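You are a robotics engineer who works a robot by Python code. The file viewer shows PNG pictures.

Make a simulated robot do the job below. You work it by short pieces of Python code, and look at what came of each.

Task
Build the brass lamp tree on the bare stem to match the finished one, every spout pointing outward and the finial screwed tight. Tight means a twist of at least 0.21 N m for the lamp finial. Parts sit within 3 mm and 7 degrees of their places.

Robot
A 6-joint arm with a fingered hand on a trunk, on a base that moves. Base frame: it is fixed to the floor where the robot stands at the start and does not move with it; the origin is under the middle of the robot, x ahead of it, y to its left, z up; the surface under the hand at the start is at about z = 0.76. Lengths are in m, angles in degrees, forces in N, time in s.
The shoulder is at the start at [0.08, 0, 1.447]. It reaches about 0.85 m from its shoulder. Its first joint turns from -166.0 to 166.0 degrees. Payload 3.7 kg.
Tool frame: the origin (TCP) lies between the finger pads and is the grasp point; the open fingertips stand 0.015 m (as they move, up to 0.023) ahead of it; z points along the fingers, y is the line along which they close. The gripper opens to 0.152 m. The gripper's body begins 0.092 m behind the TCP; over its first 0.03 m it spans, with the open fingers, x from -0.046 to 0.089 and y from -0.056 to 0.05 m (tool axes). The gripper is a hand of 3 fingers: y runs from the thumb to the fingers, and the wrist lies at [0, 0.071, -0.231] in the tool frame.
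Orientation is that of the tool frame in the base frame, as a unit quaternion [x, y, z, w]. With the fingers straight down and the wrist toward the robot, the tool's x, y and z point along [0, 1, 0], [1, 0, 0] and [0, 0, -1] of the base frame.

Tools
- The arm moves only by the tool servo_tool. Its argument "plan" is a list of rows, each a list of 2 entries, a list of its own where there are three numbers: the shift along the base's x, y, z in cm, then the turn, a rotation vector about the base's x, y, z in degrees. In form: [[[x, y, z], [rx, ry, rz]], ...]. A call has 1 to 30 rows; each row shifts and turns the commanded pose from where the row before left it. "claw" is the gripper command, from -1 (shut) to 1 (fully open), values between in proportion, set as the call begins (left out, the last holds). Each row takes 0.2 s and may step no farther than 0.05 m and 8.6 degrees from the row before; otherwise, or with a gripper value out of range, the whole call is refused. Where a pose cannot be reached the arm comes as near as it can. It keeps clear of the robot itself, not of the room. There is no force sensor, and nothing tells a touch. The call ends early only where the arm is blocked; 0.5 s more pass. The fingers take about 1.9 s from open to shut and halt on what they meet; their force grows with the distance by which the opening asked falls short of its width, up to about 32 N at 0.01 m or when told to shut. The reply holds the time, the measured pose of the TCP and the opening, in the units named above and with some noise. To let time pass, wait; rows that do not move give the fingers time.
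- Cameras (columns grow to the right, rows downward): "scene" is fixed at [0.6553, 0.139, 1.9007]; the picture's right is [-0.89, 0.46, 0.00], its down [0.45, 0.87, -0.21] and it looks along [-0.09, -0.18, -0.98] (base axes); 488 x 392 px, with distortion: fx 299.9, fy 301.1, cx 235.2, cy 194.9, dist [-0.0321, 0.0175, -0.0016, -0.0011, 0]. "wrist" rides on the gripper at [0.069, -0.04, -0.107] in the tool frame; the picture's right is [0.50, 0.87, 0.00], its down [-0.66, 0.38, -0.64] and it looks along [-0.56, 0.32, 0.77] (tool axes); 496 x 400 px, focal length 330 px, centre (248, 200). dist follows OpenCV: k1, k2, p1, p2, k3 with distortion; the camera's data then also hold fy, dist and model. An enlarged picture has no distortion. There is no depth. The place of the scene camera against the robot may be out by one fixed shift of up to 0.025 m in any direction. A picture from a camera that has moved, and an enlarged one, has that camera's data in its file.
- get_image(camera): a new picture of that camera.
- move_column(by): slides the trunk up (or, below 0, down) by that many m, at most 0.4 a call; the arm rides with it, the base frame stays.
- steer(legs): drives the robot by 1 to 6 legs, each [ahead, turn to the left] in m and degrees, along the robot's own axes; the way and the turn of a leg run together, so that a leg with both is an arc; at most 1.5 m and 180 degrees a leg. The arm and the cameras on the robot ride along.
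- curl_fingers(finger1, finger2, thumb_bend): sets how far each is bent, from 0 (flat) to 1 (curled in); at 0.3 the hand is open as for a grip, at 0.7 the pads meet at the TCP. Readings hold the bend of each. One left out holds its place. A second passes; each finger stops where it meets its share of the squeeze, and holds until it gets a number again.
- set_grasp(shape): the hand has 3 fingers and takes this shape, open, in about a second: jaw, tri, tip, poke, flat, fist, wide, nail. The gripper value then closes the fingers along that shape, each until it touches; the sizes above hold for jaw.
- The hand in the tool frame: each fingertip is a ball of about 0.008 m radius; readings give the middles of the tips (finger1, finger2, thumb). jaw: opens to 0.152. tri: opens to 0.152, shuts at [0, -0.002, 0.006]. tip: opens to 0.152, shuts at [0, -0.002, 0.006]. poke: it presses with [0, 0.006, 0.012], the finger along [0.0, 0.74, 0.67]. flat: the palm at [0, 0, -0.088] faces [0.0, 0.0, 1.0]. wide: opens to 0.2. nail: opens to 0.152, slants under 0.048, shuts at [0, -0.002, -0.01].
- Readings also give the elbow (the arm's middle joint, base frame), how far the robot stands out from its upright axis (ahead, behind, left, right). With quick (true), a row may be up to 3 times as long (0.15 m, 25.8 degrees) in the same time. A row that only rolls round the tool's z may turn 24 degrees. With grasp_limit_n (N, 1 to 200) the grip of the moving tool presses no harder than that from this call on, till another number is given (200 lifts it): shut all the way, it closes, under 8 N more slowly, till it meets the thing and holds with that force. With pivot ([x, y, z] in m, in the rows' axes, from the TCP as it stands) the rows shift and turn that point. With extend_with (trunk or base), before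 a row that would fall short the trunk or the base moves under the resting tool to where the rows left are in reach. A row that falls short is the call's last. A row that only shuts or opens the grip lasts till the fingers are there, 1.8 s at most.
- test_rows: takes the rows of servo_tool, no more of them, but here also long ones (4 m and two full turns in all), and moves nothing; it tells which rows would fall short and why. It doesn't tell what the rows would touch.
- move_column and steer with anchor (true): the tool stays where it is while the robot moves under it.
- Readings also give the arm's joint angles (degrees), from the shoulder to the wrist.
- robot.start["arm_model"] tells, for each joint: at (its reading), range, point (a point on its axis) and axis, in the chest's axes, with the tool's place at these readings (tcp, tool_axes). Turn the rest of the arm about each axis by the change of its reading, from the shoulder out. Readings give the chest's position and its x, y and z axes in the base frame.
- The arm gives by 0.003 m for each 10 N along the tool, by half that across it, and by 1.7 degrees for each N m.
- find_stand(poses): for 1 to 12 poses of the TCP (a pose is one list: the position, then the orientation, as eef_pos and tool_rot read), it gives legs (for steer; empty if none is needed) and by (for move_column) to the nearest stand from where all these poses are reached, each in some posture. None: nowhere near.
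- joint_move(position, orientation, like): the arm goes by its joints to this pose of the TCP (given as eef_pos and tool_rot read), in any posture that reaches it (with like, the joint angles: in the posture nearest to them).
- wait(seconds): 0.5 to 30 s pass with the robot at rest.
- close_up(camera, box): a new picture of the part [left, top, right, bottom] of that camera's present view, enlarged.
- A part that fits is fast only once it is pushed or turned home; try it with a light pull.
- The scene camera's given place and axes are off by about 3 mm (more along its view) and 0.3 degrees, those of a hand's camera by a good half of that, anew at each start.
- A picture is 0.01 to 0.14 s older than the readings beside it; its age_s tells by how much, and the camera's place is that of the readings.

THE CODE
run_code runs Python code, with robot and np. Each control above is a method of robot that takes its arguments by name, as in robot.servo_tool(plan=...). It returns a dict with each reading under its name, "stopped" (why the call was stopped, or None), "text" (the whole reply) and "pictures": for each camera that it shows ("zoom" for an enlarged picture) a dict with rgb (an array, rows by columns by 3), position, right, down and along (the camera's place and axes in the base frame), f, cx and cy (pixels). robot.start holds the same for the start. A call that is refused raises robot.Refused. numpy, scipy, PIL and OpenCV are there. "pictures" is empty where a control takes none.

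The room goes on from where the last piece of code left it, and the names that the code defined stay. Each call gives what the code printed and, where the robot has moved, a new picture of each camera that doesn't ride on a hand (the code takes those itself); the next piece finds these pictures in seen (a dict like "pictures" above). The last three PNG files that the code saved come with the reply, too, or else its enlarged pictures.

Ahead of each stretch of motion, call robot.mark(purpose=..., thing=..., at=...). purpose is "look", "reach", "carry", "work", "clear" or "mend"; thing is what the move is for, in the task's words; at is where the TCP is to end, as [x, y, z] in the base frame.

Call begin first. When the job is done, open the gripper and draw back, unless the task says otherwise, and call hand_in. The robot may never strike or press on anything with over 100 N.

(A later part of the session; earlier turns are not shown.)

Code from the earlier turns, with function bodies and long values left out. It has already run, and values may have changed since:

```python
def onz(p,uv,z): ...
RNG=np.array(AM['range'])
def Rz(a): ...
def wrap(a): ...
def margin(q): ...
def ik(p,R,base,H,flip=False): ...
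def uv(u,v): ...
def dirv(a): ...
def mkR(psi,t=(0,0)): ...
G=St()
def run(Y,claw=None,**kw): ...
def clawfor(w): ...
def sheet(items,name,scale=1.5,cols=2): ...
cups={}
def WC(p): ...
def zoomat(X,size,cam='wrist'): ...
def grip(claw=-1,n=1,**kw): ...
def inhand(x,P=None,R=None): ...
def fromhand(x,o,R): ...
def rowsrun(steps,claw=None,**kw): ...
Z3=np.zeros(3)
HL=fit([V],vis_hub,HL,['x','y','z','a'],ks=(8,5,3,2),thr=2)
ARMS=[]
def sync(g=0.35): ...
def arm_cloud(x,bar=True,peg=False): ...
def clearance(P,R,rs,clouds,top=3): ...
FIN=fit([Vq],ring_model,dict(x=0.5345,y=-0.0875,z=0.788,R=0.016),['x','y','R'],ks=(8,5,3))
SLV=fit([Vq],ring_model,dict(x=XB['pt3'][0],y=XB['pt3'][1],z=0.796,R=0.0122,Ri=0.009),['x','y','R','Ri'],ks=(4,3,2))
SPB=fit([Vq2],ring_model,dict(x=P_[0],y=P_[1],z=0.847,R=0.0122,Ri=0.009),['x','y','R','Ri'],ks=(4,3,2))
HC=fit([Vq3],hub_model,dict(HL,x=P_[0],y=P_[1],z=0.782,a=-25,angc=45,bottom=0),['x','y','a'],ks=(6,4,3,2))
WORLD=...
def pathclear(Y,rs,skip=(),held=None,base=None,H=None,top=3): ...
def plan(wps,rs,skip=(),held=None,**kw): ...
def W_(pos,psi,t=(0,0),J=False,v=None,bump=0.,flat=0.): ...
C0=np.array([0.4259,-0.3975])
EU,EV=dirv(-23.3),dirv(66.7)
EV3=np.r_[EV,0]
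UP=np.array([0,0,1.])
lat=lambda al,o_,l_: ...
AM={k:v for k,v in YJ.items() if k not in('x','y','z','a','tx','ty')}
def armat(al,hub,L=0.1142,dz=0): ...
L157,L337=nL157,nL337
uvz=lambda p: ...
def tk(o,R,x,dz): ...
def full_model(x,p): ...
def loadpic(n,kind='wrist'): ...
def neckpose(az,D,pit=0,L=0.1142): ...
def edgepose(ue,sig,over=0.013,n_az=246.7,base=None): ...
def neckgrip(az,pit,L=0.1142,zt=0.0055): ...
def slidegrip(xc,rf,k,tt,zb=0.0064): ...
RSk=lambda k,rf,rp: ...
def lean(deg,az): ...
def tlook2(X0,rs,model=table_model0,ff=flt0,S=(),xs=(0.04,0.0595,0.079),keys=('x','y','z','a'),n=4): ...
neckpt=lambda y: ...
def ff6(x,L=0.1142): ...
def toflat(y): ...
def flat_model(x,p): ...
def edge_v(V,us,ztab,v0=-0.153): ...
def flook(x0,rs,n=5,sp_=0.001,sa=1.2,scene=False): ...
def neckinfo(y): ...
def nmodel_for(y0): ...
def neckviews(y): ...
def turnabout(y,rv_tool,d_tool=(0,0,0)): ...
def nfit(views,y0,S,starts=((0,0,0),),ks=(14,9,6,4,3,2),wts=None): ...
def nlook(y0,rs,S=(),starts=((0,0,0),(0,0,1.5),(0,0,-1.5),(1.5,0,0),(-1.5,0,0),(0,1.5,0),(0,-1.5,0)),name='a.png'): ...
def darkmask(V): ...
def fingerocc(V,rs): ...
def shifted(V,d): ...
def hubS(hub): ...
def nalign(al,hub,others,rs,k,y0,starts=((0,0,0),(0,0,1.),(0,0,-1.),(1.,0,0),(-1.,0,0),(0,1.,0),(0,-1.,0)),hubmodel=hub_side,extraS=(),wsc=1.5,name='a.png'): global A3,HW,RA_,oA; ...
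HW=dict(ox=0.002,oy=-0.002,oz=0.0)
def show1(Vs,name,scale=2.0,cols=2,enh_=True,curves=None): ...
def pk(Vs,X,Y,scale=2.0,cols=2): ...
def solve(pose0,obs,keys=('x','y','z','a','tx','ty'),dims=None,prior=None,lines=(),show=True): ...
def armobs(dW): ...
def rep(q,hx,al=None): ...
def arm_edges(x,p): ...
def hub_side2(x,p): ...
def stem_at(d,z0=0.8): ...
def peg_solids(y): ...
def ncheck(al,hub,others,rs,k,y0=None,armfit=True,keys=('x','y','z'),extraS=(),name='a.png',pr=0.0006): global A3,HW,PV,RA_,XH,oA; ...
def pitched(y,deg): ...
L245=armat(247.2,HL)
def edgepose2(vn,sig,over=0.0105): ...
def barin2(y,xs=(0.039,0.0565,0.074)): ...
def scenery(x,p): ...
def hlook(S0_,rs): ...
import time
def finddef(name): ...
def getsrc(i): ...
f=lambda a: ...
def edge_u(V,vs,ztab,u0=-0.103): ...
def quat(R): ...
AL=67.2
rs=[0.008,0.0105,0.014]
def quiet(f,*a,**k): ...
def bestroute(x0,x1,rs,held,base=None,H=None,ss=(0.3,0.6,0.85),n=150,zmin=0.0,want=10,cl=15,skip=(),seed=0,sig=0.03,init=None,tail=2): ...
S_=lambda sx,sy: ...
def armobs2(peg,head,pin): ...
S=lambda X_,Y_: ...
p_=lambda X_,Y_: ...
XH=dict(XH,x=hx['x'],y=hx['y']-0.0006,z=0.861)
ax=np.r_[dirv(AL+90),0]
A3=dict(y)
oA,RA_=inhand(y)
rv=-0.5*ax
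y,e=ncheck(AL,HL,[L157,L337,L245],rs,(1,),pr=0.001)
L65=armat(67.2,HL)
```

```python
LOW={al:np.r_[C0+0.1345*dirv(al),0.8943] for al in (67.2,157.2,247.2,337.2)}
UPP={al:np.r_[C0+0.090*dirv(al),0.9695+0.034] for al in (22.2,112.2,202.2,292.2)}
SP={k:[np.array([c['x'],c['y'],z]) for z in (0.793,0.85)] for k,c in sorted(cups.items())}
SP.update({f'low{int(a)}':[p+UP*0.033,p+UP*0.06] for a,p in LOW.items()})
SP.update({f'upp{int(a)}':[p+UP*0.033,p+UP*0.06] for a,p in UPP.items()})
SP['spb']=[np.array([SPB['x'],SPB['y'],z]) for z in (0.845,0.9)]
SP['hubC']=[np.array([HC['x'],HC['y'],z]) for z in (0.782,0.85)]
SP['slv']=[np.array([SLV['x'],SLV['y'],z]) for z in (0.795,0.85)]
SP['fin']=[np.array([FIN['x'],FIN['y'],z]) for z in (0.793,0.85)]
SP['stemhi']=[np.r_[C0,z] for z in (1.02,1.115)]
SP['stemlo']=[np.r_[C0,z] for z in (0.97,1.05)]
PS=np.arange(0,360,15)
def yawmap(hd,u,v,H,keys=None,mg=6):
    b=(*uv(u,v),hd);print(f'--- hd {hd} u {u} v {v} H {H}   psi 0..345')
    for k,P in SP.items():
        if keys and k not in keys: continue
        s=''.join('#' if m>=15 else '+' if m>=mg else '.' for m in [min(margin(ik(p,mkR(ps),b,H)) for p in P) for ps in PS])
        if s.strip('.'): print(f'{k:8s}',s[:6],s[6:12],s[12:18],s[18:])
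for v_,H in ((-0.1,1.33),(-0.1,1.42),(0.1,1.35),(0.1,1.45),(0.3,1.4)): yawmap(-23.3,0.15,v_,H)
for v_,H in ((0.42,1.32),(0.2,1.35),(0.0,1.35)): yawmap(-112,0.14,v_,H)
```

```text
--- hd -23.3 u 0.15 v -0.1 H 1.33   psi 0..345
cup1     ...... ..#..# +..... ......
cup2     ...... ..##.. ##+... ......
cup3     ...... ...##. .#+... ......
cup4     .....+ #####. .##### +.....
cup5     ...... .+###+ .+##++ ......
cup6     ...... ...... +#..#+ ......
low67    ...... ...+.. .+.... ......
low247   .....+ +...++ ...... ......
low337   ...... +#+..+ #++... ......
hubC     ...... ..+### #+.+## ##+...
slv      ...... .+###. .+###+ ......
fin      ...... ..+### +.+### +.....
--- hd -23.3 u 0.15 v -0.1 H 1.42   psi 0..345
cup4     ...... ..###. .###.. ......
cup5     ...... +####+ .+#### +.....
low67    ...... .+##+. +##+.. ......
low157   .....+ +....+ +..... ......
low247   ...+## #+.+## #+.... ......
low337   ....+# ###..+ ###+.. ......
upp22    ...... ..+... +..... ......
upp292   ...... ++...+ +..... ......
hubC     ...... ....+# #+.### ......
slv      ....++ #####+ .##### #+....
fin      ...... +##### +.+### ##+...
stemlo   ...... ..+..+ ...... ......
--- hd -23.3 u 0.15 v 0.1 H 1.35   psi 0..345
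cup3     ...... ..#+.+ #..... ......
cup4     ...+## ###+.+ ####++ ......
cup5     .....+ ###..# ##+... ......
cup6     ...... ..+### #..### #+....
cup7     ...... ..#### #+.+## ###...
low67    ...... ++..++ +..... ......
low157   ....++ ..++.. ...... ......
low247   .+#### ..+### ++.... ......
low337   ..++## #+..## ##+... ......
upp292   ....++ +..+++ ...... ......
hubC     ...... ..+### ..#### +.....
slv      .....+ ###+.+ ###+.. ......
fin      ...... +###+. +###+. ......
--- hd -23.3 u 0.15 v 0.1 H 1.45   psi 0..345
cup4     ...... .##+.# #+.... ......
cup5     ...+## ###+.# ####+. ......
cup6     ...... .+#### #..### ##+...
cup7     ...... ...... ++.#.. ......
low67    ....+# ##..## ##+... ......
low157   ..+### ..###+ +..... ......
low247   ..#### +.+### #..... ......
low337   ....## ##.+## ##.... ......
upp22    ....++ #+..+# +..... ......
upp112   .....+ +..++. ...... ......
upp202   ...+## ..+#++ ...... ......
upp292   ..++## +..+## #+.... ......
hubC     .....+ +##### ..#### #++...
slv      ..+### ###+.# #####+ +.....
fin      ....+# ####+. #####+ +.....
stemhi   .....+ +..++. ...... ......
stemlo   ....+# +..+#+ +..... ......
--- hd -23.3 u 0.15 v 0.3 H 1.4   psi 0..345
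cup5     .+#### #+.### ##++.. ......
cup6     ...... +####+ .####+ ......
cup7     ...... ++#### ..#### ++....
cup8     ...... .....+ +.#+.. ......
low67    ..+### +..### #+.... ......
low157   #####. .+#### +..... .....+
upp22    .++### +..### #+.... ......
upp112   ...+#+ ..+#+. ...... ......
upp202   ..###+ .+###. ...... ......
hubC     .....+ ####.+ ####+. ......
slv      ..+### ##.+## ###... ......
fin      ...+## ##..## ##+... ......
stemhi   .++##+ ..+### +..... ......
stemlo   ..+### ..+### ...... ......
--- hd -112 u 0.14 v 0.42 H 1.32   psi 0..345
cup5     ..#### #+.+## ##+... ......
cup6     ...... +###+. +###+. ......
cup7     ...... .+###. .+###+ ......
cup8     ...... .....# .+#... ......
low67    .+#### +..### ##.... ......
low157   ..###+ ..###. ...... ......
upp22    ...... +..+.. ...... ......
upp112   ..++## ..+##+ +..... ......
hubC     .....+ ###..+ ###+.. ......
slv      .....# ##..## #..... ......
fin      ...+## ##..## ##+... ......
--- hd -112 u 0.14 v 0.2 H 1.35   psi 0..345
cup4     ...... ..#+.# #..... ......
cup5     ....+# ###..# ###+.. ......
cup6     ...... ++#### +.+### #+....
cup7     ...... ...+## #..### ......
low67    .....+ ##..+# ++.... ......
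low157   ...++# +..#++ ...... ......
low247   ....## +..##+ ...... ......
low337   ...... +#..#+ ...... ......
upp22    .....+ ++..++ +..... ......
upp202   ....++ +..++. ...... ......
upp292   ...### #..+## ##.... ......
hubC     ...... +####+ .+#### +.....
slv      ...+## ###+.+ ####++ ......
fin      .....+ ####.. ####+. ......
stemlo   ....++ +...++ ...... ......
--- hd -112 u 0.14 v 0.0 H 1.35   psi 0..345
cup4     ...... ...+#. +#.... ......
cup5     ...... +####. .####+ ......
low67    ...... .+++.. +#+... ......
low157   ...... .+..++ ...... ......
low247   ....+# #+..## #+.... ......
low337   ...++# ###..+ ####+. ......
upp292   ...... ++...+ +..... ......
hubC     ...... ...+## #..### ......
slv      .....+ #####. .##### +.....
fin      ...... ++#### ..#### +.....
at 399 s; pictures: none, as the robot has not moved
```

```python
HU=dict(HL,z=0.9695,a=22.2)
def cupopts(c,T,al):
    out=[]
    for g in (90,210,330):
        for dphi in (0,-12,12,-24,24):
            ph=g+dphi;out.append(([(np.array([c['x'],c['y'],z]),c['a']-90+ph,(0,0)) for z in (0.793,0.84)],[(T+UP*dz,al-90+ph,(0,0)) for dz in (0.033,0.06)],ph))
    return out
def armopts(i,al):
    out=[]
    for az in (230,70):
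        o,R=neckgrip(az,14,L=0.0697);out.append((tk(o,R,dict(AM,**{k:ARMS[i][k] for k in ('x','y','z','a','L')},tx=0,ty=0),0.04),tk(o,R,armat(al,HU,L=0.0697),0.04),az))
    return out
def freeopts(a,b,dpsi): return [([(p,ps,(0,0)) for p in a],[(p,ps+d,(0,0)) for p in b],ps) for ps in range(0,360,20) for d in dpsi]
TK={}
for c in sorted(cups):
    for al,T in LOW.items(): TK[c,f'low{int(al)}']=cupopts(cups[c],T,al)
    for al,T in UPP.items(): TK[c,f'upp{int(al)}']=cupopts(cups[c],T,al)
for i in (1,3,4,7):
    for al in UPP: TK[f'arm{i}',f'sock{int(al)}']=armopts(i,al)
TK['spb','stem']=freeopts(SP['spb'],[np.r_[C0,z] for z in (0.95,1.115)],(0,-40,40,-80,80,-120,120))
TK['hubC','stem']=freeopts(SP['hubC'],[np.r_[C0,z] for z in (0.968,1.05)],(46.2,-43.8,136.2,-133.8))
TK['slv','stem']=freeopts(SP['slv'],[np.r_[C0,z] for z in (1.0,1.065)],(0,-40,40,-80,80))
HS=np.array([1.25,1.29,1.33,1.37,1.41,1.44,1.47])
from functools import lru_cache
def pm(poses,b,cache):
    key=tuple((round(float(p[0]),3),round(float(p[1]),3),round(float(p[2]),3),round(ps%360)) for p,ps,t in poses)
    if key not in cache:
        M=[];Qs=[]
        for H in HS:
            q=[ik(p,mkR(ps,t),b,H) for p,ps,t in poses];M.append(min(margin(x) for x in q));Qs.append(q[-1])
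        cache[key]=(np.array(M),Qs)
    return cache[key]
def serve(b,keys,mg=7):
    cache={};res={}
    for k in keys:
        same=np.zeros(len(HS),bool);anyH=False
        for a,c,tag in TK[k]:
            Ma,Qa=pm(a,b,cache)
            if Ma.max()<mg: continue
            Mc,Qc=pm(c,b,cache)
            if Mc.max()<mg: continue
            anyH=True;same|=(Ma>=mg)&(Mc>=mg)
        if anyH: res[k]=same
    return res
def showserve(v,hd,u=0.15,keys=None):
    res=serve((*uv(u,v),hd),keys or list(TK));print(f'== v {v} hd {hd} u {u}');by={}
    for (a,c),s in res.items(): by.setdefault(a,[]).append(c+('(%.2f-%.2f)'%(HS[s].min(),HS[s].max()) if s.any() else '*'))
    for a,l in by.items(): print('  ',a,' '.join(l))
t0=time.time()
for v_,hd_ in ((0.42,-112),(0.42,-60),(0.42,-23),(0.3,-23),(0.2,-23),(0.1,-23),(0.0,-23),(-0.1,-23)): showserve(v_,hd_,0.14 if v_==0.42 else 0.15)
print(time.time()-t0)
```

```text
== v 0.42 hd -112 u 0.14
   cup5 low67(1.25-1.44) low157(1.25-1.37) upp22(1.25-1.33) upp112(1.25-1.44)
   cup6 low67(1.25-1.47) low157(1.25-1.41) upp22* upp112(1.44-1.47)
   cup7 low67(1.25-1.44) low157(1.25-1.41) upp112(1.37-1.47)
   cup8 low67(1.25-1.25) low157(1.25-1.29)
   arm1 sock112(1.25-1.44)
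   arm3 sock112(1.25-1.44)
   arm4 sock112(1.25-1.44)
   arm7 sock112(1.25-1.41)
== v 0.42 hd -60 u 0.14
   cup4 low67(1.25-1.29) low157(1.25-1.29) upp112(1.25-1.29)
   cup5 low67(1.25-1.44) low157(1.25-1.37) upp22(1.25-1.41) upp112(1.25-1.44)
   cup6 low67(1.25-1.47) low157(1.25-1.37) upp22(1.41-1.44) upp112(1.33-1.47)
   cup7 low67(1.29-1.47) low157(1.25-1.37) upp112(1.37-1.47)
   cup8 low67(1.25-1.37) low157(1.25-1.37) upp22(1.25-1.37) upp112(1.37-1.37)
   arm1 sock112(1.25-1.47)
   arm3 sock112(1.25-1.47)
   arm4 sock112(1.25-1.47)
   arm7 sock112(1.25-1.47)
   spb stem(1.25-1.25)
   hubC stem(1.25-1.29)
   slv stem(1.25-1.29)
== v 0.42 hd -23 u 0.14
   cup4 low67(1.25-1.25) upp112(1.25-1.25)
   cup5 low67(1.25-1.44) upp112(1.25-1.44)
   cup6 low67(1.25-1.47) low157* upp112(1.25-1.47)
   cup7 low67(1.33-1.47) low157* upp112(1.41-1.47)
   cup8 low67(1.25-1.37) low157(1.25-1.29) upp112(1.29-1.33)
   arm1 sock112(1.25-1.47)
   arm3 sock112(1.25-1.47)
   arm4 sock112(1.25-1.47)
   arm7 sock112(1.25-1.47)
== v 0.3 hd -23 u 0.15
   cup3 low67* low157(1.25-1.25)
   cup4 low67(1.25-1.37) low157(1.25-1.37) upp22(1.29-1.37) upp112(1.33-1.37) upp202*
   cup5 low67(1.25-1.47) low157(1.25-1.47) upp22(1.29-1.47) upp112(1.33-1.47)
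   cup6 low67(1.29-1.47) low157(1.25-1.47) upp22(1.33-1.47) upp112(1.33-1.47)
   cup7 low67(1.29-1.47) low157(1.25-1.47) upp22(1.37-1.47) upp112(1.37-1.47) upp202(1.29-1.47)
   cup8 low67(1.29-1.29) low157(1.25-1.37) upp22(1.25-1.37) upp112* upp202(1.25-1.37)
   arm1 sock22(1.44-1.44) sock112(1.25-1.47)
   arm3 sock112(1.25-1.47)
   arm4 sock22(1.44-1.44) sock112(1.25-1.47)
   arm7 sock22(1.41-1.41) sock112(1.25-1.47)
   spb stem(1.25-1.33)
   hubC stem(1.25-1.47)
   slv stem(1.25-1.47)
== v 0.2 hd -23 u 0.15
   cup2 low67* low157* upp22* upp112* upp202*
   cup3 low67* low157(1.33-1.33) low247(1.25-1.25) upp22* upp112* upp292*
   cup4 low67(1.29-1.44) low157(1.33-1.44) low247* low337(1.29-1.33) upp22(1.44-1.44) upp112(1.41-1.44) upp202(1.44-1.44) upp292(1.29-1.33)
   cup5 low67(1.29-1.47) low157(1.33-1.47) low247* low337(1.25-1.44) upp22(1.33-1.47) upp112(1.41-1.47) upp202(1.44-1.47) upp292(1.25-1.47)
   cup6 low67(1.29-1.47) low157(1.33-1.47) low247* low337(1.29-1.44) upp22(1.37-1.47) upp112(1.41-1.47) upp202(1.44-1.47) upp292(1.29-1.47)
   cup7 low67(1.33-1.47) low157(1.29-1.47) low247(1.25-1.37) low337* upp22(1.44-1.47) upp112(1.41-1.47) upp202(1.29-1.47) upp292(1.25-1.47)
   cup8 low67* low157* low247(1.25-1.29) low337(1.25-1.29) upp22* upp202(1.29-1.29) upp292(1.25-1.29)
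   arm1 sock22(1.47-1.47) sock112(1.33-1.47) sock202(1.33-1.47) sock292*
   arm3 sock22(1.44-1.44) sock112(1.33-1.47) sock202(1.33-1.47) sock292*
   arm4 sock22(1.44-1.44) sock112(1.33-1.47) sock202(1.33-1.47) sock292*
   arm7 sock22* sock112(1.33-1.41) sock202(1.33-1.41) sock292(1.37-1.37)
   hubC stem(1.33-1.47)
   slv stem(1.33-1.47)
== v 0.1 hd -23 u 0.15
   cup2 low67* low157* upp112*
   cup3 low67* low157* low247(1.25-1.25) upp112* upp292*
   cup4 low67(1.33-1.47) low157(1.33-1.47) low247(1.37-1.37) low337(1.29-1.41) upp22* upp112(1.44-1.44) upp292(1.37-1.37)
   cup5 low67(1.33-1.47) low157(1.37-1.47) low247(1.33-1.44) low337(1.25-1.47) upp22(1.41-1.47) upp112(1.44-1.47) upp292(1.33-1.47)
   cup6 low67(1.33-1.47) low157(1.33-1.47) low247(1.33-1.44) low337(1.25-1.47) upp22(1.41-1.47) upp112(1.44-1.47) upp292(1.33-1.47)
   cup7 low67(1.37-1.41) low157(1.33-1.44) low247(1.25-1.44) low337(1.29-1.41) upp112(1.44-1.44) upp202(1.41-1.41) upp292(1.33-1.44)
   arm1 sock22(1.44-1.47) sock112(1.41-1.47) sock202(1.41-1.47) sock292(1.44-1.47)
   arm3 sock22(1.44-1.44) sock112(1.41-1.47) sock202(1.41-1.47) sock292(1.41-1.44)
   arm4 sock22* sock112(1.41-1.44) sock202(1.41-1.44) sock292(1.41-1.41)
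   arm7 sock112* sock202*
   hubC stem(1.41-1.47)
   slv stem(1.41-1.47)
== v 0.0 hd -23 u 0.15
   cup1 low67* low157* upp112*
   cup2 low67* low157* low337* upp22* upp112*
   cup3 low67* low157* low247* low337* upp112* upp292*
   cup4 low67(1.33-1.47) low157(1.37-1.47) low247* low337(1.29-1.41) upp22* upp112(1.47-1.47) upp292*
   cup5 low67(1.33-1.47) low157(1.41-1.47) low247(1.41-1.47) low337(1.25-1.47) upp22(1.41-1.47) upp112(1.47-1.47) upp292(1.41-1.47)
   cup6 low67(1.33-1.44) low157(1.37-1.41) low247* low337(1.25-1.44) upp22(1.44-1.44) upp112* upp292*
   cup7 low67* low157* low247(1.29-1.29) low337* upp112* upp202* upp292*
   arm1 sock22(1.44-1.44) sock112(1.44-1.47) sock202(1.44-1.47) sock292(1.41-1.44)
   arm3 sock22* sock112* sock202* sock292*
   arm4 sock22* sock112* sock202* sock292*
   hubC stem(1.41-1.47)
   slv stem(1.44-1.47)
== v -0.1 hd -23 u 0.15
   cup1 low157*
   cup2 low157* low337* upp22*
   cup3 low67* low157*
   cup4 low67(1.33-1.44) low157(1.41-1.44) low247* low337(1.29-1.41) upp22(1.41-1.41) upp292*
   cup5 low67(1.33-1.47) low157(1.41-1.47) low247(1.47-1.47) low337(1.29-1.47) upp22(1.41-1.47) upp292(1.47-1.47)
   cup6 low67* low157* low337(1.29-1.29) upp22*
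   arm1 sock22* sock202(1.41-1.41) sock292*
   arm3 sock22* sock202* sock292*
   hubC stem(1.44-1.44)
   slv stem(1.44-1.47)
7.646091461181641
at 399 s; pictures: none, as the robot has not moved
```

```python
def bestopt(k,b,Hs,top=3,Hs2=None):
    out=[]
    for a,c,tag in TK[k]:
        for H in Hs:
            qa=[ik(p,mkR(ps,t),b,H) for p,ps,t in a];ma=min(margin(q) for q in qa)
            if ma<3: continue
            for H2 in (Hs2 or [H]):
                qc=[ik(p,mkR(ps,t),b,H2) for p,ps,t in c];mc=min(margin(q) for q in qc)
                if mc<3: continue
                out.append((round(min(ma,mc,20)-np.abs(qa[-1]-qc[-1]).max()/15,1),round(ma),round(mc),H,H2,tag,round(a[0][1]%360),round(c[0][1]%360),round(np.abs(qa[-1]-qc[-1]).max())))
    out.sort(key=lambda t:-t[0]);return out[:top]
b0=np.array(G.base[:2])-0.0*dirv(G.base[2]);print(b0@EU,b0@EV)
for hd_ in (-85,-75,-65,-55,-45):
    b=(*b0,hd_);print('hd',hd_)
    for k in (('cup8','low67'),('spb','stem'),('hubC','stem')):
        print('  ',k,bestopt(k,b,(1.19,1.22,1.25,1.28,1.32),2))
print()
for v_ in (0.38,0.34,0.30):
  for hd_ in (-45,-30,-15):
    b=(*uv(0.14,v_),hd_);print('v',v_,'hd',hd_)
    for k in (('cup8','low67'),('spb','stem'),('hubC','stem')):
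        print('  ',k,bestopt(k,b,(1.19,1.22,1.25,1.28,1.32),1))
```

```text
0.13671975383787363 0.42101410773335285
hd -85
   ('cup8', 'low67') [(np.float64(-0.9), 14, 13, 1.32, 1.32, 210, 122, 187, 212), (np.float64(-1.3), 15, 14, 1.25, 1.25, 186, 98, 163, 226)]
   ('spb', 'stem') [(np.float64(6.4), 16, 12, 1.25, 1.25, 200, 200, 120, 78), (np.float64(5.1), 13, 10, 1.28, 1.28, 200, 200, 120, 78)]
   ('hubC', 'stem') [(np.float64(7.2), 14, 15, 1.25, 1.25, 120, 120, 76, 96), (np.float64(3.7), 16, 10, 1.28, 1.28, 120, 120, 76, 91)]
hd -75
   ('cup8', 'low67') [(np.float64(1.7), 17, 16, 1.28, 1.28, 186, 98, 163, 221), (np.float64(-0.8), 13, 17, 1.32, 1.32, 198, 110, 175, 212)]
   ('spb', 'stem') [(np.float64(5.7), 13, 11, 1.25, 1.25, 160, 160, 80, 79), (np.float64(5.4), 15, 11, 1.25, 1.25, 200, 200, 120, 79)]
   ('hubC', 'stem') [(np.float64(5.7), 12, 16, 1.25, 1.25, 120, 120, 76, 97), (np.float64(5.1), 14, 11, 1.28, 1.28, 120, 120, 76, 92)]
hd -65
   ('cup8', 'low67') [(np.float64(2.3), 26, 17, 1.32, 1.32, 198, 110, 175, 213), (np.float64(-0.6), 14, 16, 1.28, 1.28, 186, 98, 163, 222)]
   ('spb', 'stem') [(np.float64(0.6), 12, 6, 1.25, 1.25, 160, 160, 80, 80), (np.float64(0.3), 19, 6, 1.25, 1.25, 120, 120, 80, 84)]
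   ('hubC', 'stem') [(np.float64(3.8), 11, 14, 1.25, 1.25, 120, 120, 76, 101), (np.float64(3.2), 9, 12, 1.28, 1.28, 160, 160, 116, 94)]
hd -55
   ('cup8', 'low67') [(np.float64(4.5), 19, 21, 1.32, 1.32, 186, 98, 163, 214), (np.float64(2.4), 24, 17, 1.32, 1.32, 198, 110, 175, 214)]
   ('spb', 'stem') []
   ('hubC', 'stem') [(np.float64(-0.7), 9, 6, 1.25, 1.25, 160, 160, 116, 108)]
hd -45
   ('cup8', 'low67') [(np.float64(3.2), 23, 17, 1.32, 1.32, 198, 110, 175, 214), (np.float64(2.9), 17, 22, 1.32, 1.32, 186, 98, 163, 214)]
   ('spb', 'stem') []
   ('hubC', 'stem') []

v 0.38 hd -45
   ('cup8', 'low67') [(np.float64(2.7), 17, 17, 1.32, 1.32, 186, 98, 163, 213)]
   ('spb', 'stem') [(np.float64(14.5), 33, 23, 1.25, 1.25, 140, 140, 60, 83)]
   ('hubC', 'stem') [(np.float64(12.5), 24, 18, 1.32, 1.32, 180, 180, 136, 81)]
v 0.38 hd -30
   ('cup8', 'low67') [(np.float64(2.1), 16, 18, 1.32, 1.32, 186, 98, 163, 214)]
   ('spb', 'stem') [(np.float64(10.0), 27, 15, 1.28, 1.28, 240, 240, 120, 79)]
   ('hubC', 'stem') [(np.float64(8.1), 14, 14, 1.32, 1.32, 120, 120, 76, 85)]
v 0.38 hd -15
   ('cup8', 'low67') [(np.float64(2.0), 21, 16, 1.32, 1.32, 198, 110, 175, 214)]
   ('spb', 'stem') []
   ('hubC', 'stem') []
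v 0.34 hd -45
   ('cup8', 'low67') [(np.float64(-6.0), 10, 9, 1.28, 1.28, 186, 98, 163, 221)]
   ('spb', 'stem') [(np.float64(10.5), 23, 16, 1.28, 1.28, 220, 220, 140, 84)]
   ('hubC', 'stem') [(np.float64(15.8), 22, 26, 1.32, 1.32, 180, 180, 136, 63)]
v 0.34 hd -30
   ('cup8', 'low67') [(np.float64(-4.3), 23, 10, 1.32, 1.32, 198, 110, 175, 214)]
   ('spb', 'stem') [(np.float64(14.4), 29, 20, 1.28, 1.28, 140, 140, 60, 84)]
   ('hubC', 'stem') [(np.float64(15.3), 22, 29, 1.32, 1.32, 180, 180, 136, 70)]
v 0.34 hd -15
   ('cup8', 'low67') [(np.float64(2.3), 17, 17, 1.32, 1.32, 186, 98, 163, 214)]
   ('spb', 'stem') [(np.float64(14.5), 32, 21, 1.25, 1.25, 220, 220, 140, 83)]
   ('hubC', 'stem') [(np.float64(13.9), 23, 19, 1.32, 1.32, 180, 180, 136, 80)]
v 0.3 hd -45
   ('cup8', 'low67') []
   ('spb', 'stem') [(np.float64(1.3), 20, 7, 1.25, 1.25, 160, 160, 80, 85)]
   ('hubC', 'stem') [(np.float64(11.7), 16, 19, 1.32, 1.32, 180, 180, 136, 58)]
v 0.3 hd -30
   ('cup8', 'low67') [(np.float64(-12.1), 11, 3, 1.25, 1.25, 186, 98, 163, 227)]
   ('spb', 'stem') [(np.float64(5.8), 20, 12, 1.28, 1.28, 220, 220, 140, 86)]
   ('hubC', 'stem') [(np.float64(15.4), 19, 22, 1.32, 1.32, 180, 180, 136, 61)]
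v 0.3 hd -15
   ('cup8', 'low67') [(np.float64(-6.5), 14, 8, 1.28, 1.28, 186, 98, 163, 221)]
   ('spb', 'stem') [(np.float64(10.1), 21, 16, 1.28, 1.28, 140, 140, 60, 85)]
   ('hubC', 'stem') [(np.float64(15.8), 21, 25, 1.32, 1.32, 180, 180, 136, 64)]
at 399 s; pictures: none, as the robot has not moved
```

```python
import itertools
def table(b,As,Ts,Hs,mg=6):
    cache={};T={}
    for a in As:
        for t in Ts:
            best=np.full(len(HS),-99.);bestc=-99
            for pa,pc,tag in TK[a,t]:
                Ma,Qa=pm(pa,b,cache)
                if Ma.max()<3: continue
                Mc,Qc=pm(pc,b,cache);best=np.maximum(best,np.minimum(Ma,Mc));bestc=max(bestc,min(Ma.max(),Mc.max()))
            T[a,t]=(best,bestc)
    return T
def assign(T,As,Ts):
    out=[]
    for pi_ in itertools.permutations(Ts):
        pr=list(zip(As,pi_));oneH=np.min([T[p][0] for p in pr],0);eachH=min(T[p][0].max() for p in pr);col=min(T[p][1] for p in pr)
        out.append((oneH.max(),HS[oneH.argmax()],eachH,col,[t for t in pi_]))
    a=max(out,key=lambda t:t[0]);b_=max(out,key=lambda t:t[2]);c=max(out,key=lambda t:t[3])
    return f'oneH {a[0]:.0f}@{a[1]} {a[4]} | eachH {b_[2]:.0f} {b_[4]} | col {c[3]:.0f} {c[4]}'
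SK=['sock22','sock112','sock202','sock292'];UK=['upp22','upp112','upp202','upp292']
for v_ in (0.08,0.12,0.16,0.2):
    for hd_ in (-45,-23,-5):
        b=(*uv(0.155,v_),hd_);A_=['arm1','arm3','arm4','arm7'];C_=['cup4','cup5','cup6','cup7']
        print(v_,hd_,assign(table(b,A_,SK,HS),A_,SK));print('        ',assign(table(b,C_,UK,HS),C_,UK))
print()
for v_ in (-0.12,-0.06,0.0,0.05):
    for hd_ in (-50,-35,-20):
        b=(*uv(0.155,v_),hd_);C_=['cup1','cup2','cup3'];LK=['low157','low247','low337']
        print(v_,hd_,assign(table(b,C_,LK,HS),C_,LK))
```

```text
0.08 -45 oneH -99@1.25 ['sock22', 'sock112', 'sock202', 'sock292'] | eachH -99 ['sock22', 'sock112', 'sock202', 'sock292'] | col -99 ['sock22', 'sock112', 'sock202', 'sock292']
         oneH -8@1.37 ['upp22', 'upp112', 'upp292', 'upp202'] | eachH 2 ['upp22', 'upp202', 'upp112', 'upp292'] | col 13 ['upp112', 'upp22', 'upp292', 'upp202']
0.08 -23 oneH -15@1.29 ['sock112', 'sock22', 'sock292', 'sock202'] | eachH -1 ['sock22', 'sock112', 'sock202', 'sock292'] | col 12 ['sock22', 'sock112', 'sock292', 'sock202']
         oneH -1@1.41 ['upp22', 'upp112', 'upp292', 'upp202'] | eachH 4 ['upp22', 'upp112', 'upp292', 'upp202'] | col 15 ['upp112', 'upp22', 'upp292', 'upp202']
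0.08 -5 oneH -13@1.29 ['sock112', 'sock202', 'sock22', 'sock292'] | eachH 6 ['sock22', 'sock112', 'sock202', 'sock292'] | col 13 ['sock112', 'sock22', 'sock292', 'sock202']
         oneH 4@1.41 ['upp112', 'upp22', 'upp292', 'upp202'] | eachH 7 ['upp112', 'upp22', 'upp292', 'upp202'] | col 14 ['upp112', 'upp22', 'upp292', 'upp202']
0.12 -45 oneH -13@1.29 ['sock112', 'sock22', 'sock292', 'sock202'] | eachH 1 ['sock22', 'sock112', 'sock202', 'sock292'] | col 11 ['sock112', 'sock22', 'sock292', 'sock202']
         oneH -1@1.44 ['upp112', 'upp22', 'upp292', 'upp202'] | eachH 5 ['upp112', 'upp22', 'upp292', 'upp202'] | col 16 ['upp112', 'upp22', 'upp292', 'upp202']
0.12 -23 oneH -9@1.33 ['sock112', 'sock22', 'sock292', 'sock202'] | eachH 5 ['sock22', 'sock112', 'sock202', 'sock292'] | col 12 ['sock22', 'sock112', 'sock292', 'sock202']
         oneH 4@1.41 ['upp112', 'upp22', 'upp292', 'upp202'] | eachH 11 ['upp112', 'upp22', 'upp292', 'upp202'] | col 14 ['upp292', 'upp22', 'upp112', 'upp202']
0.12 -5 oneH -3@1.37 ['sock112', 'sock22', 'sock292', 'sock202'] | eachH 6 ['sock22', 'sock112', 'sock202', 'sock292'] | col 12 ['sock22', 'sock112', 'sock202', 'sock292']
         oneH 9@1.44 ['upp112', 'upp22', 'upp292', 'upp202'] | eachH 12 ['upp112', 'upp22', 'upp292', 'upp202'] | col 16 ['upp292', 'upp22', 'upp112', 'upp202']
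0.16 -45 oneH -9@1.33 ['sock112', 'sock22', 'sock292', 'sock202'] | eachH 6 ['sock22', 'sock112', 'sock202', 'sock292'] | col 12 ['sock22', 'sock292', 'sock112', 'sock202']
         oneH 8@1.44 ['upp112', 'upp22', 'upp292', 'upp202'] | eachH 10 ['upp112', 'upp22', 'upp292', 'upp202'] | col 14 ['upp292', 'upp22', 'upp112', 'upp202']
0.16 -23 oneH -4@1.37 ['sock112', 'sock22', 'sock292', 'sock202'] | eachH 11 ['sock292', 'sock22', 'sock202', 'sock112'] | col 11 ['sock22', 'sock112', 'sock292', 'sock202']
         oneH 12@1.44 ['upp112', 'upp22', 'upp292', 'upp202'] | eachH 12 ['upp112', 'upp22', 'upp292', 'upp202'] | col 18 ['upp292', 'upp22', 'upp112', 'upp202']
0.16 -5 oneH -2@1.37 ['sock112', 'sock202', 'sock22', 'sock292'] | eachH 7 ['sock22', 'sock112', 'sock202', 'sock292'] | col 8 ['sock22', 'sock112', 'sock202', 'sock292']
         oneH 13@1.44 ['upp112', 'upp22', 'upp292', 'upp202'] | eachH 13 ['upp112', 'upp22', 'upp292', 'upp202'] | col 19 ['upp112', 'upp22', 'upp292', 'upp202']
0.2 -45 oneH -4@1.37 ['sock112', 'sock22', 'sock292', 'sock202'] | eachH 10 ['sock22', 'sock202', 'sock292', 'sock112'] | col 10 ['sock22', 'sock112', 'sock292', 'sock202']
         oneH 13@1.44 ['upp112', 'upp22', 'upp292', 'upp202'] | eachH 13 ['upp112', 'upp22', 'upp292', 'upp202'] | col 18 ['upp112', 'upp22', 'upp292', 'upp202']
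0.2 -23 oneH -3@1.37 ['sock112', 'sock202', 'sock22', 'sock292'] | eachH 6 ['sock22', 'sock112', 'sock202', 'sock292'] | col 6 ['sock22', 'sock112', 'sock202', 'sock292']
         oneH 14@1.44 ['upp112', 'upp22', 'upp292', 'upp202'] | eachH 14 ['upp112', 'upp22', 'upp292', 'upp202'] | col 19 ['upp112', 'upp22', 'upp292', 'upp202']
0.2 -5 oneH -25@1.25 ['sock22', 'sock112', 'sock202', 'sock292'] | eachH -12 ['sock22', 'sock112', 'sock202', 'sock292'] | col 4 ['sock22', 'sock112', 'sock202', 'sock292']
         oneH 10@1.41 ['upp112', 'upp22', 'upp292', 'upp202'] | eachH 10 ['upp112', 'upp22', 'upp202', 'upp292'] | col 21 ['upp112', 'upp22', 'upp292', 'upp202']

-0.12 -50 oneH -20@1.29 ['low157', 'low337', 'low247'] | eachH -16 ['low247', 'low337', 'low157'] | col 3 ['low157', 'low337', 'low247']
-0.12 -35 oneH -21@1.29 ['low157', 'low337', 'low247'] | eachH -17 ['low157', 'low337', 'low247'] | col 2 ['low157', 'low337', 'low247']
-0.12 -20 oneH -21@1.29 ['low157', 'low337', 'low247'] | eachH -18 ['low157', 'low337', 'low247'] | col 1 ['low157', 'low337', 'low247']
-0.06 -50 oneH -21@1.29 ['low157', 'low337', 'low247'] | eachH -17 ['low157', 'low337', 'low247'] | col 2 ['low157', 'low337', 'low247']
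-0.06 -35 oneH -22@1.29 ['low157', 'low337', 'low247'] | eachH -13 ['low157', 'low337', 'low247'] | col 1 ['low157', 'low337', 'low247']
-0.06 -20 oneH -22@1.29 ['low157', 'low337', 'low247'] | eachH -13 ['low157', 'low337', 'low247'] | col 1 ['low157', 'low337', 'low247']
0.0 -50 oneH -24@1.25 ['low157', 'low337', 'low247'] | eachH -12 ['low157', 'low337', 'low247'] | col 3 ['low157', 'low337', 'low247']
0.0 -35 oneH -18@1.25 ['low157', 'low337', 'low247'] | eachH -7 ['low157', 'low337', 'low247'] | col 16 ['low157', 'low337', 'low247']
0.0 -20 oneH -17@1.25 ['low157', 'low337', 'low247'] | eachH -5 ['low157', 'low337', 'low247'] | col 16 ['low157', 'low337', 'low247']
0.05 -50 oneH -15@1.25 ['low157', 'low337', 'low247'] | eachH -15 ['low157', 'low247', 'low337'] | col 8 ['low157', 'low247', 'low337']
0.05 -35 oneH -14@1.25 ['low157', 'low337', 'low247'] | eachH -14 ['low157', 'low247', 'low337'] | col 10 ['low157', 'low337', 'low247']
0.05 -20 oneH -21@1.25 ['low157', 'low247', 'low337'] | eachH -13 ['low157', 'low247', 'low337'] | col 7 ['low157', 'low247', 'low337']
at 399 s; pictures: none, as the robot has not moved
```

```python
TK['spb','stem']=freeopts(SP['spb'],[np.r_[C0,z] for z in (0.95,1.112)],(0,-40,40,-80,80,-120,120))
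for v_ in (0.40,0.38,0.36,0.34):
  for hd_ in (-55,-45,-35,-25):
    b=(*uv(0.14,v_),hd_)
    print('v',v_,'hd',hd_,[[tuple(map(float,o[1:3]+o[5:]))for o in bestopt(k,b,(1.319,),1)] for k in (('cup8','low67'),('spb','stem'),('hubC','stem'))])
```

```text
v 0.4 hd -55 [[(17.0, 18.0, 186.0, 98.0, 163.0, 214.0)], [(17.0, 14.0, 200.0, 200.0, 120.0, 81.0)], [(17.0, 16.0, 120.0, 120.0, 76.0, 80.0)]]
v 0.4 hd -45 [[(17.0, 19.0, 186.0, 98.0, 163.0, 214.0)], [], [(13.0, 11.0, 160.0, 160.0, 116.0, 86.0)]]
v 0.4 hd -35 [[(16.0, 20.0, 186.0, 98.0, 163.0, 215.0)], [], []]
v 0.4 hd -25 [[(21.0, 17.0, 198.0, 110.0, 175.0, 214.0)], [], []]
v 0.38 hd -55 [[(20.0, 12.0, 198.0, 110.0, 175.0, 214.0)], [(15.0, 11.0, 200.0, 200.0, 120.0, 82.0)], [(24.0, 26.0, 180.0, 180.0, 136.0, 75.0)]]
v 0.38 hd -45 [[(18.0, 17.0, 186.0, 98.0, 163.0, 214.0)], [(15.0, 13.0, 200.0, 200.0, 120.0, 83.0)], [(24.0, 18.0, 180.0, 180.0, 136.0, 81.0)]]
v 0.38 hd -35 [[(17.0, 18.0, 186.0, 98.0, 163.0, 214.0)], [(16.0, 14.0, 200.0, 200.0, 120.0, 82.0)], [(15.0, 15.0, 120.0, 120.0, 76.0, 81.0)]]
v 0.38 hd -25 [[(16.0, 19.0, 186.0, 98.0, 163.0, 215.0)], [], []]
v 0.36 hd -55 [[(21.0, 5.0, 210.0, 122.0, 187.0, 215.0)], [(14.0, 16.0, 200.0, 200.0, 160.0, 87.0)], [(23.0, 26.0, 180.0, 180.0, 136.0, 66.0)]]
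v 0.36 hd -45 [[(20.0, 11.0, 198.0, 110.0, 175.0, 214.0)], [(14.0, 24.0, 220.0, 220.0, 140.0, 83.0)], [(23.0, 28.0, 180.0, 180.0, 136.0, 70.0)]]
v 0.36 hd -35 [[(16.0, 16.0, 186.0, 98.0, 163.0, 214.0)], [(21.0, 22.0, 140.0, 140.0, 60.0, 84.0)], [(20.0, 23.0, 100.0, 100.0, 56.0, 77.0)]]
v 0.36 hd -25 [[(17.0, 17.0, 186.0, 98.0, 163.0, 214.0)], [(15.0, 14.0, 200.0, 200.0, 120.0, 83.0)], [(16.0, 14.0, 120.0, 120.0, 76.0, 77.0)]]
v 0.34 hd -55 [[], [], [(20.0, 24.0, 180.0, 180.0, 136.0, 61.0)]]
v 0.34 hd -45 [[(21.0, 4.0, 210.0, 122.0, 187.0, 216.0)], [(15.0, 15.0, 160.0, 160.0, 40.0, 81.0)], [(22.0, 26.0, 180.0, 180.0, 136.0, 63.0)]]
v 0.34 hd -35 [[(18.0, 10.0, 198.0, 110.0, 175.0, 214.0)], [(20.0, 18.0, 160.0, 160.0, 40.0, 81.0)], [(22.0, 27.0, 180.0, 180.0, 136.0, 67.0)]]
v 0.34 hd -25 [[(13.0, 15.0, 186.0, 98.0, 163.0, 213.0)], [(23.0, 24.0, 220.0, 220.0, 140.0, 84.0)], [(22.0, 30.0, 180.0, 180.0, 136.0, 73.0)]]
at 399 s; pictures: none, as the robot has not moved
```

```python
def arcend(b,legs):
    x,y,h=b
    for d,t in legs:
        c=d if abs(t)<1e-6 else 2*d/np.radians(t)*np.sin(np.radians(t)/2)
        x,y=np.array([x,y])+c*dirv(h+t/2);h+=t
    return (x,y,h)
def ride(x,b0,b1):
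    R_=Rz(b1[2]-b0[2]);p=np.r_[b1[:2],0]+R_@(np.array(x[:3])-np.r_[b0[:2],0]);return np.r_[p,x[3]+b1[2]-b0[2],(R_@np.r_[x[4:],0])[:2]]
def legclear(x,b0,legs,H,rs,held=None,n=14,skip=()):
    out={};b=b0;ul=0
    for d,t in legs:
        for s in np.linspace(0,1,n)[1:]:
            bb=arcend(b,[(d*s,t*s)]);xx=ride(x,b0,bb);ul=max(ul,np.array(bb[:2])@EU)
            for e in quiet(pathclear,np.array([xx,xx]),rs,skip,held,bb,H):
                if e[0]<out.get(e[1],(999,))[0]: out[e[1]]=(e[0],e[2])
        b=arcend(b,[(d,t)])
    print('drive clear',sorted(out.items(),key=lambda t:t[1][0])[:4],'max base u %.3f'%ul,'end u %.3f v %.3f hd %.1f'%(np.array(b[:2])@EU,np.array(b[:2])@EV,b[2]));return min([v[0] for v in out.values()]+[999])
legs=[[0.062,18],[0,59]];b1=arcend(G.base,legs)
c8=cups['cup8']
for ph in (186,192,198,204,210):
    print(ph,[round(margin(ik(np.array([c8['x'],c8['y'],z]),mkR(c8['a']-90+ph),b1,G.H))) for z in (0.793,0.86,0.945)],[round(margin(ik(LOW[67.2]+UP*dz,mkR(67.2-90+ph),b1,G.H))) for dz in (0.033,0.06)])
PH=200;xg=np.r_[c8['x'],c8['y'],0.945,c8['a']-90+PH,0,0];x1=ride(xg,b1,G.base);x1[3]=G.cmd[3]+wrap(x1[3]-G.cmd[3]);print(uvz(x1[:3]),x1[3:])
rs=[0.028]*3
back=G.cmd[:3]-G.R[:,2]*0.04
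Y,ok,c=plan([W_(back,G.cmd[3],G.cmd[4:],v=0.02),W_(x1[:3],x1[3],(0,0))],rs,blend=0.4)
legclear(x1,G.base,legs,G.H,[0.04]*3)
assert ok and c>1
robot.mark(purpose='clear',thing='long brass arm',at=[float(v) for v in back])
r=grip(clawfor(0.040))
assert min(np.linalg.norm(np.array(r['fingertips'])[:,:2],axis=1))>0.024
r=run(Y);sync()
Zs=zoomat(np.r_[C0,0.88]+EV3*0.03,0.3,'scene');Zw=zoomat(np.r_[C0,0.87]+EV3*0.02,0.12)
sheet([(Zs,sum([full_model(dict(a,peg=0),Zs) for a in (L65,L157,L245,L337)],[])),WC(G.W),(Zw,full_model(dict(L65,peg=0),Zw))],'a.png',scale=1.4,cols=3)
```

```text
186 [22, 13, 1] [19, 15]
192 [27, 16, 4] [16, 13]
198 [30, 18, 7] [14, 10]
204 [33, 21, 9] [11, 8]
210 [35, 24, 12] [8, 5]
u -0.0508 v 0.1737 z 0.9450 [34.5198  0.      0.    ]
rows 6 min margin 7.5 end margin 7.5 max joint step 11.1 max tilt 11.2
  clear mm [(1.1, 'L65', 'tht', 2), (93.1, 'stem', 'thp', 1), (100.6, 'L157', 'thp', 1)]
drive clear [('ref', (18.8, 'f2d')), ('L65', (35.6, 'tht')), ('wall', (154.1, 'f2t'))] max base u 0.148 end u 0.148 v 0.360 hd -35.2
t=400.2 P=[ 0.4831 -0.2707  0.8861] psi=23.5 tilt=[-11.3   1.2] w=0.0413 H=1.319 q=[-55, 48, 0, 47, -47, -93, -81]
tips [[0.0246, 0.0136, 0.0067], [-0.0254, 0.0143, 0.0052], [0.0004, -0.0296, 0.0068]] bend [0.59, 0.59, 0.59]
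t=401.7 P=[ 0.4476 -0.2186  0.9462] psi=34.6 tilt=[-0.3 -0.4] w=0.0397 H=1.319 q=[-51, 41, 0, 77, -42, -107, -112]
  lag mm/deg [ 0.3 -0.5  1.1] [ 0.04 -0.3  -0.31]
at 402 s; pictures: scene
```

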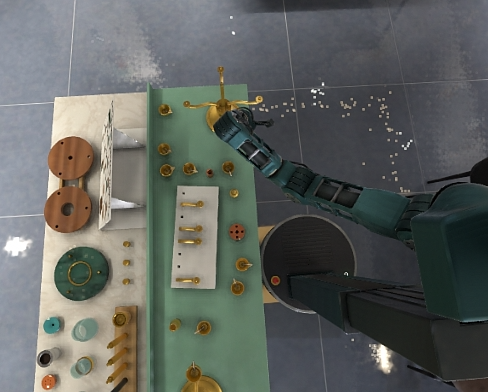

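```python
Zw=zoomat(np.r_[C0,0.87]+EV3*0.02,0.1);Zr=zoomat(np.array([c8['x'],c8['y'],0.85])+EV3*0.04,0.3,'scene')
sheet([WC(G.W),(Zw,sum([full_model(dict(a,peg=0),Zw) for a in (L65,L157,L245,L337)],[])),Zr],'b.png',scale=1.3,cols=3)
for ph in (192,200,208):
    for z in (0.793,0.86,0.9):
        print(ph,z,clearance(np.array([c8['x'],c8['y'],z]),mkR(c8['a']-90+ph),[0.04]*3,{k:WORLD[k] for k in ('ref','spacer','cup7','arm7')},3))
for dl in (0,-3,-5,-7): legclear(G.cmd,G.base,[[0.062,18],[0,59+dl]],G.H,[0.028]*3)
```

```text
192 0.793 [(3.7, 'wrist', 'ref'), (9.1, 'palm', 'ref'), (11.2, 'f2p', 'ref')]
192 0.86 [(-5.6, 'f2p', 'ref'), (-2.1, 'f2m', 'ref'), (11.3, 'f2d', 'ref')]
192 0.9 [(2.4, 'f2m', 'ref'), (5.1, 'f2p', 'ref'), (8.9, 'f2d', 'ref')]
200 0.793 [(5.6, 'wrist', 'ref'), (9.3, 'f2p', 'ref'), (10.7, 'palm', 'ref')]
200 0.86 [(-9.7, 'f2p', 'ref'), (-6.2, 'f2m', 'ref'), (8.8, 'f2d', 'ref')]
200 0.9 [(2.0, 'f2m', 'ref'), (3.7, 'f2p', 'ref'), (6.0, 'f2d', 'ref')]
208 0.793 [(7.5, 'f2p', 'ref'), (7.9, 'wrist', 'ref'), (12.1, 'palm', 'ref')]
208 0.86 [(-9.7, 'f2p', 'ref'), (-6.4, 'f2m', 'ref'), (7.1, 'f2d', 'ref')]
208 0.9 [(-2.3, 'f2m', 'ref'), (0.4, 'f2p', 'ref'), (6.4, 'f2d', 'ref')]
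drive clear [('ref', (27.9, 'f2d')), ('L65', (41.2, 'tht')), ('wall', (159.2, 'f2t'))] max base u 0.148 end u 0.148 v 0.360 hd -35.2
drive clear [('L65', (41.2, 'tht')), ('ref', (51.6, 'f2m')), ('wall', (159.2, 'f2t'))] max base u 0.148 end u 0.148 v 0.360 hd -38.2
drive clear [('L65', (41.2, 'tht')), ('ref', (67.8, 'f2m')), ('wall', (159.3, 'f2t'))] max base u 0.148 end u 0.148 v 0.360 hd -40.2
drive clear [('L65', (41.2, 'tht')), ('wall', (159.2, 'f2t'))] max base u 0.148 end u 0.148 v 0.360 hd -42.2
at 402 s; pictures: b.png
```

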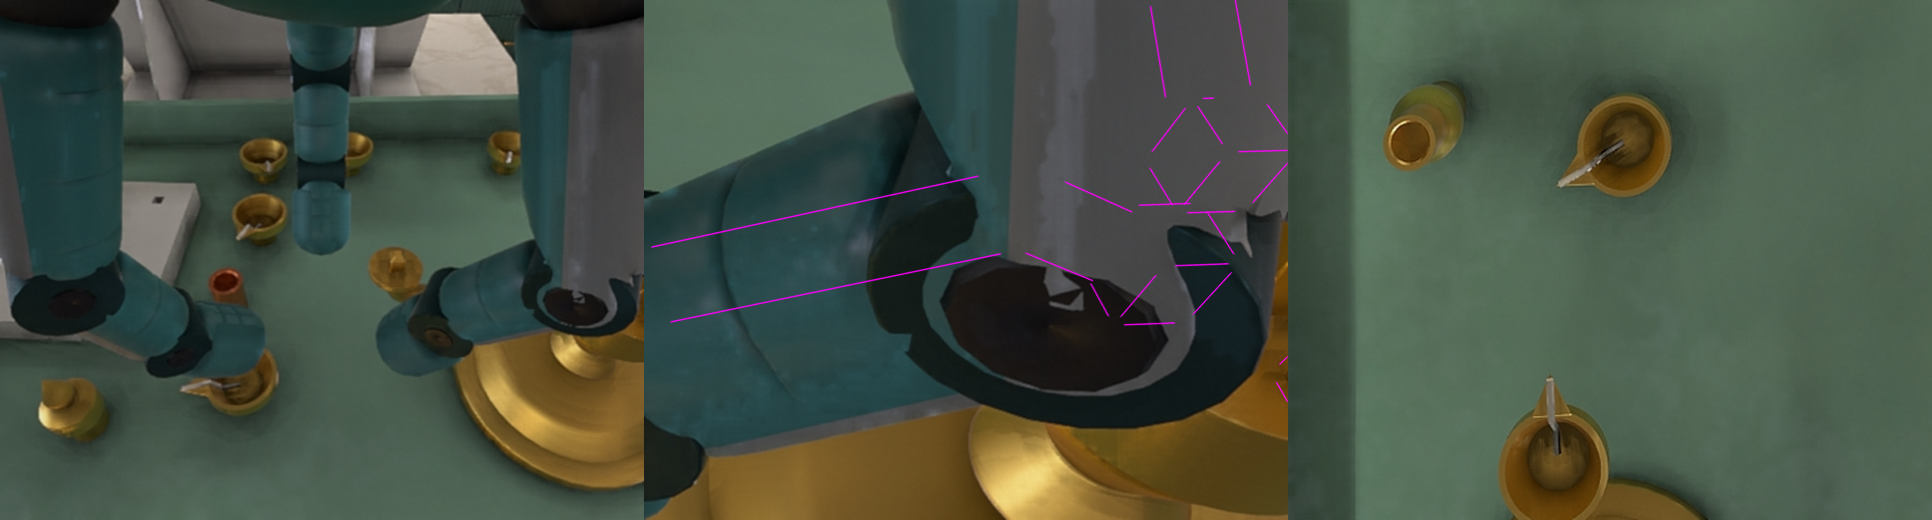

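```python
print(len(WORLD['ref']));c=WORLD['ref'];k=np.argsort(c[:,:2]@EV)[:3];print([(uvz(p[:3]),p[3]) for p in c[k]])
Vs=zoomat(np.array([0.92,0.40,0.9]),0.3,'scene');tp=onz(Zr,np.array([(1550-1288)/1.3,378/1.3]),0.928);print('wick tip',uvz(tp),'cup8',uvz(np.array([c8['x'],c8['y'],0.79])))
Wd={k:WORLD[k] for k in ('ref','spacer','cup7','arm7')}
for v_,hd_ in ((0.36,-35),(0.36,-42),(0.38,-45)):
  b=(*uv(0.148,v_),hd_);print('stand',v_,hd_)
  for ph in (196,208,220,232,306,318,330,342):
    P0=np.array([c8['x'],c8['y'],0.793]);R_=mkR(c8['a']-90+ph)
    print(ph,[round(margin(ik(P0+UP*d,R_,b,G.H))) for d in (0,0.06)],{int(al):[round(margin(ik(LOW[al]+UP*dz,mkR(al-90+ph),b,G.H))) for dz in (0.033,0.06)] for al in (67.2,157.2)},[clearance(P0+UP*d,R_,[0.039]*3,Wd,1)[0] for d in (0,0.02,0.05)])
b=(*uv(0.155,0.0),-28)
for c_ in ('cup1','cup2','cup3'):
    for t in ('low67','low157','low247','low337'): print(c_,t,[tuple(map(float,o[1:])) for o in bestopt((c_,t),b,(1.21,1.25,1.29,1.33),1,Hs2=(1.29,1.33,1.37,1.41,1.45))])
```

```text
853
[('u 0.1356 v 0.8747 z 0.9240', np.float64(0.002)), ('u 0.1356 v 0.8747 z 0.8960', np.float64(0.002)), ('u 0.1314 v 0.8748 z 0.9040', np.float64(0.002))]
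wick tip u 0.1321 v 0.8767 z 0.9280 cup8 u 0.1128 v 0.8086 z 0.7900
stand 0.36 -35
196 [30, 18] {67: [14, 11], 157: [-99, -99]} [(4.5, 'wrist', 'ref'), (2.2, 'f2p', 'ref'), (-6.0, 'f2p', 'ref')]
208 [34, 24] {67: [9, 6], 157: [-99, -99]} [(7.7, 'f2p', 'ref'), (-0.4, 'f2p', 'ref'), (-8.8, 'f2p', 'ref')]
220 [40, 29] {67: [4, 1], 157: [-99, -99]} [(7.9, 'f2p', 'ref'), (0.0, 'f2p', 'ref'), (-9.3, 'f2p', 'ref')]
232 [46, 35] {67: [-1, -5], 157: [-99, -99]} [(8.5, 'thp', 'spacer'), (4.6, 'f2p', 'ref'), (-4.6, 'f2p', 'ref')]
306 [30, 25] {67: [-99, -17], 157: [23, 19]} [(12.9, 'thp', 'ref'), (4.6, 'thp', 'ref'), (-3.5, 'thp', 'ref')]
318 [44, 36] {67: [-99, -17], 157: [27, 23]} [(9.8, 'thp', 'ref'), (1.5, 'thp', 'ref'), (-7.5, 'thp', 'ref')]
330 [42, 31] {67: [-9, -18], 157: [31, 27]} [(7.3, 'thp', 'ref'), (-1.0, 'thp', 'ref'), (-8.0, 'thp', 'ref')]
342 [36, 26] {67: [-11, -17], 157: [31, 29]} [(-2.1, 'cam', 'ref'), (-2.4, 'cam', 'ref'), (-8.0, 'thp', 'ref')]
stand 0.36 -42
196 [26, 19] {67: [14, 10], 157: [-99, -99]} [(4.5, 'wrist', 'ref'), (2.2, 'f2p', 'ref'), (-6.0, 'f2p', 'ref')]
208 [35, 25] {67: [9, 5], 157: [-99, -99]} [(7.7, 'f2p', 'ref'), (-0.4, 'f2p', 'ref'), (-8.8, 'f2p', 'ref')]
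220 [41, 30] {67: [3, 0], 157: [-99, -99]} [(7.9, 'f2p', 'ref'), (0.0, 'f2p', 'ref'), (-9.3, 'f2p', 'ref')]
232 [46, 35] {67: [-2, -5], 157: [-99, -99]} [(8.5, 'thp', 'spacer'), (4.6, 'f2p', 'ref'), (-4.6, 'f2p', 'ref')]
306 [30, 24] {67: [-13, -21], 157: [21, 17]} [(12.9, 'thp', 'ref'), (4.6, 'thp', 'ref'), (-3.5, 'thp', 'ref')]
318 [44, 37] {67: [-14, -21], 157: [25, 21]} [(9.8, 'thp', 'ref'), (1.5, 'thp', 'ref'), (-7.5, 'thp', 'ref')]
330 [43, 32] {67: [-14, -21], 157: [30, 26]} [(7.3, 'thp', 'ref'), (-1.0, 'thp', 'ref'), (-8.0, 'thp', 'ref')]
342 [38, 27] {67: [-14, -19], 157: [31, 29]} [(-2.1, 'cam', 'ref'), (-2.4, 'cam', 'ref'), (-8.0, 'thp', 'ref')]
stand 0.38 -45
196 [30, 19] {67: [15, 12], 157: [-99, -99]} [(4.5, 'wrist', 'ref'), (2.2, 'f2p', 'ref'), (-6.0, 'f2p', 'ref')]
208 [35, 24] {67: [10, 7], 157: [-99, -99]} [(7.7, 'f2p', 'ref'), (-0.4, 'f2p', 'ref'), (-8.8, 'f2p', 'ref')]
220 [40, 30] {67: [5, 2], 157: [-99, -99]} [(7.9, 'f2p', 'ref'), (0.0, 'f2p', 'ref'), (-9.3, 'f2p', 'ref')]
232 [46, 35] {67: [0, -3], 157: [-99, -99]} [(8.5, 'thp', 'spacer'), (4.6, 'f2p', 'ref'), (-4.6, 'f2p', 'ref')]
306 [31, 26] {67: [-99, -99], 157: [25, 21]} [(12.9, 'thp', 'ref'), (4.6, 'thp', 'ref'), (-3.5, 'thp', 'ref')]
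318 [45, 36] {67: [-99, -99], 157: [29, 25]} [(9.8, 'thp', 'ref'), (1.5, 'thp', 'ref'), (-7.5, 'thp', 'ref')]
330 [41, 31] {67: [-99, -11], 157: [33, 29]} [(7.3, 'thp', 'ref'), (-1.0, 'thp', 'ref'), (-8.0, 'thp', 'ref')]
342 [36, 25] {67: [-3, -13], 157: [32, 30]} [(-2.1, 'cam', 'ref'), (-2.4, 'cam', 'ref'), (-8.0, 'thp', 'ref')]
cup1 low67 [(17.0, 20.0, 1.29, 1.45, 114.0, 153.0, 91.0, 278.0)]
cup1 low157 [(13.0, 8.0, 1.21, 1.45, 114.0, 153.0, 181.0, 58.0)]
cup1 low247 []
cup1 low337 []
cup2 low67 [(16.0, 12.0, 1.21, 1.45, 186.0, 226.0, 163.0, 65.0)]
cup2 low157 [(27.0, 20.0, 1.33, 1.45, 78.0, 118.0, 145.0, 276.0)]
cup2 low247 []
cup2 low337 [(22.0, 29.0, 1.25, 1.45, 186.0, 226.0, 73.0, 216.0)]
cup3 low67 [(32.0, 20.0, 1.33, 1.45, 114.0, 194.0, 91.0, 260.0)]
cup3 low157 [(16.0, 16.0, 1.25, 1.45, 102.0, 182.0, 169.0, 62.0)]
cup3 low247 [(16.0, 35.0, 1.25, 1.45, 354.0, 74.0, 151.0, 228.0)]
cup3 low337 [(16.0, 8.0, 1.25, 1.45, 354.0, 74.0, 241.0, 164.0)]
at 402 s; pictures: 1448_zoom.png
```

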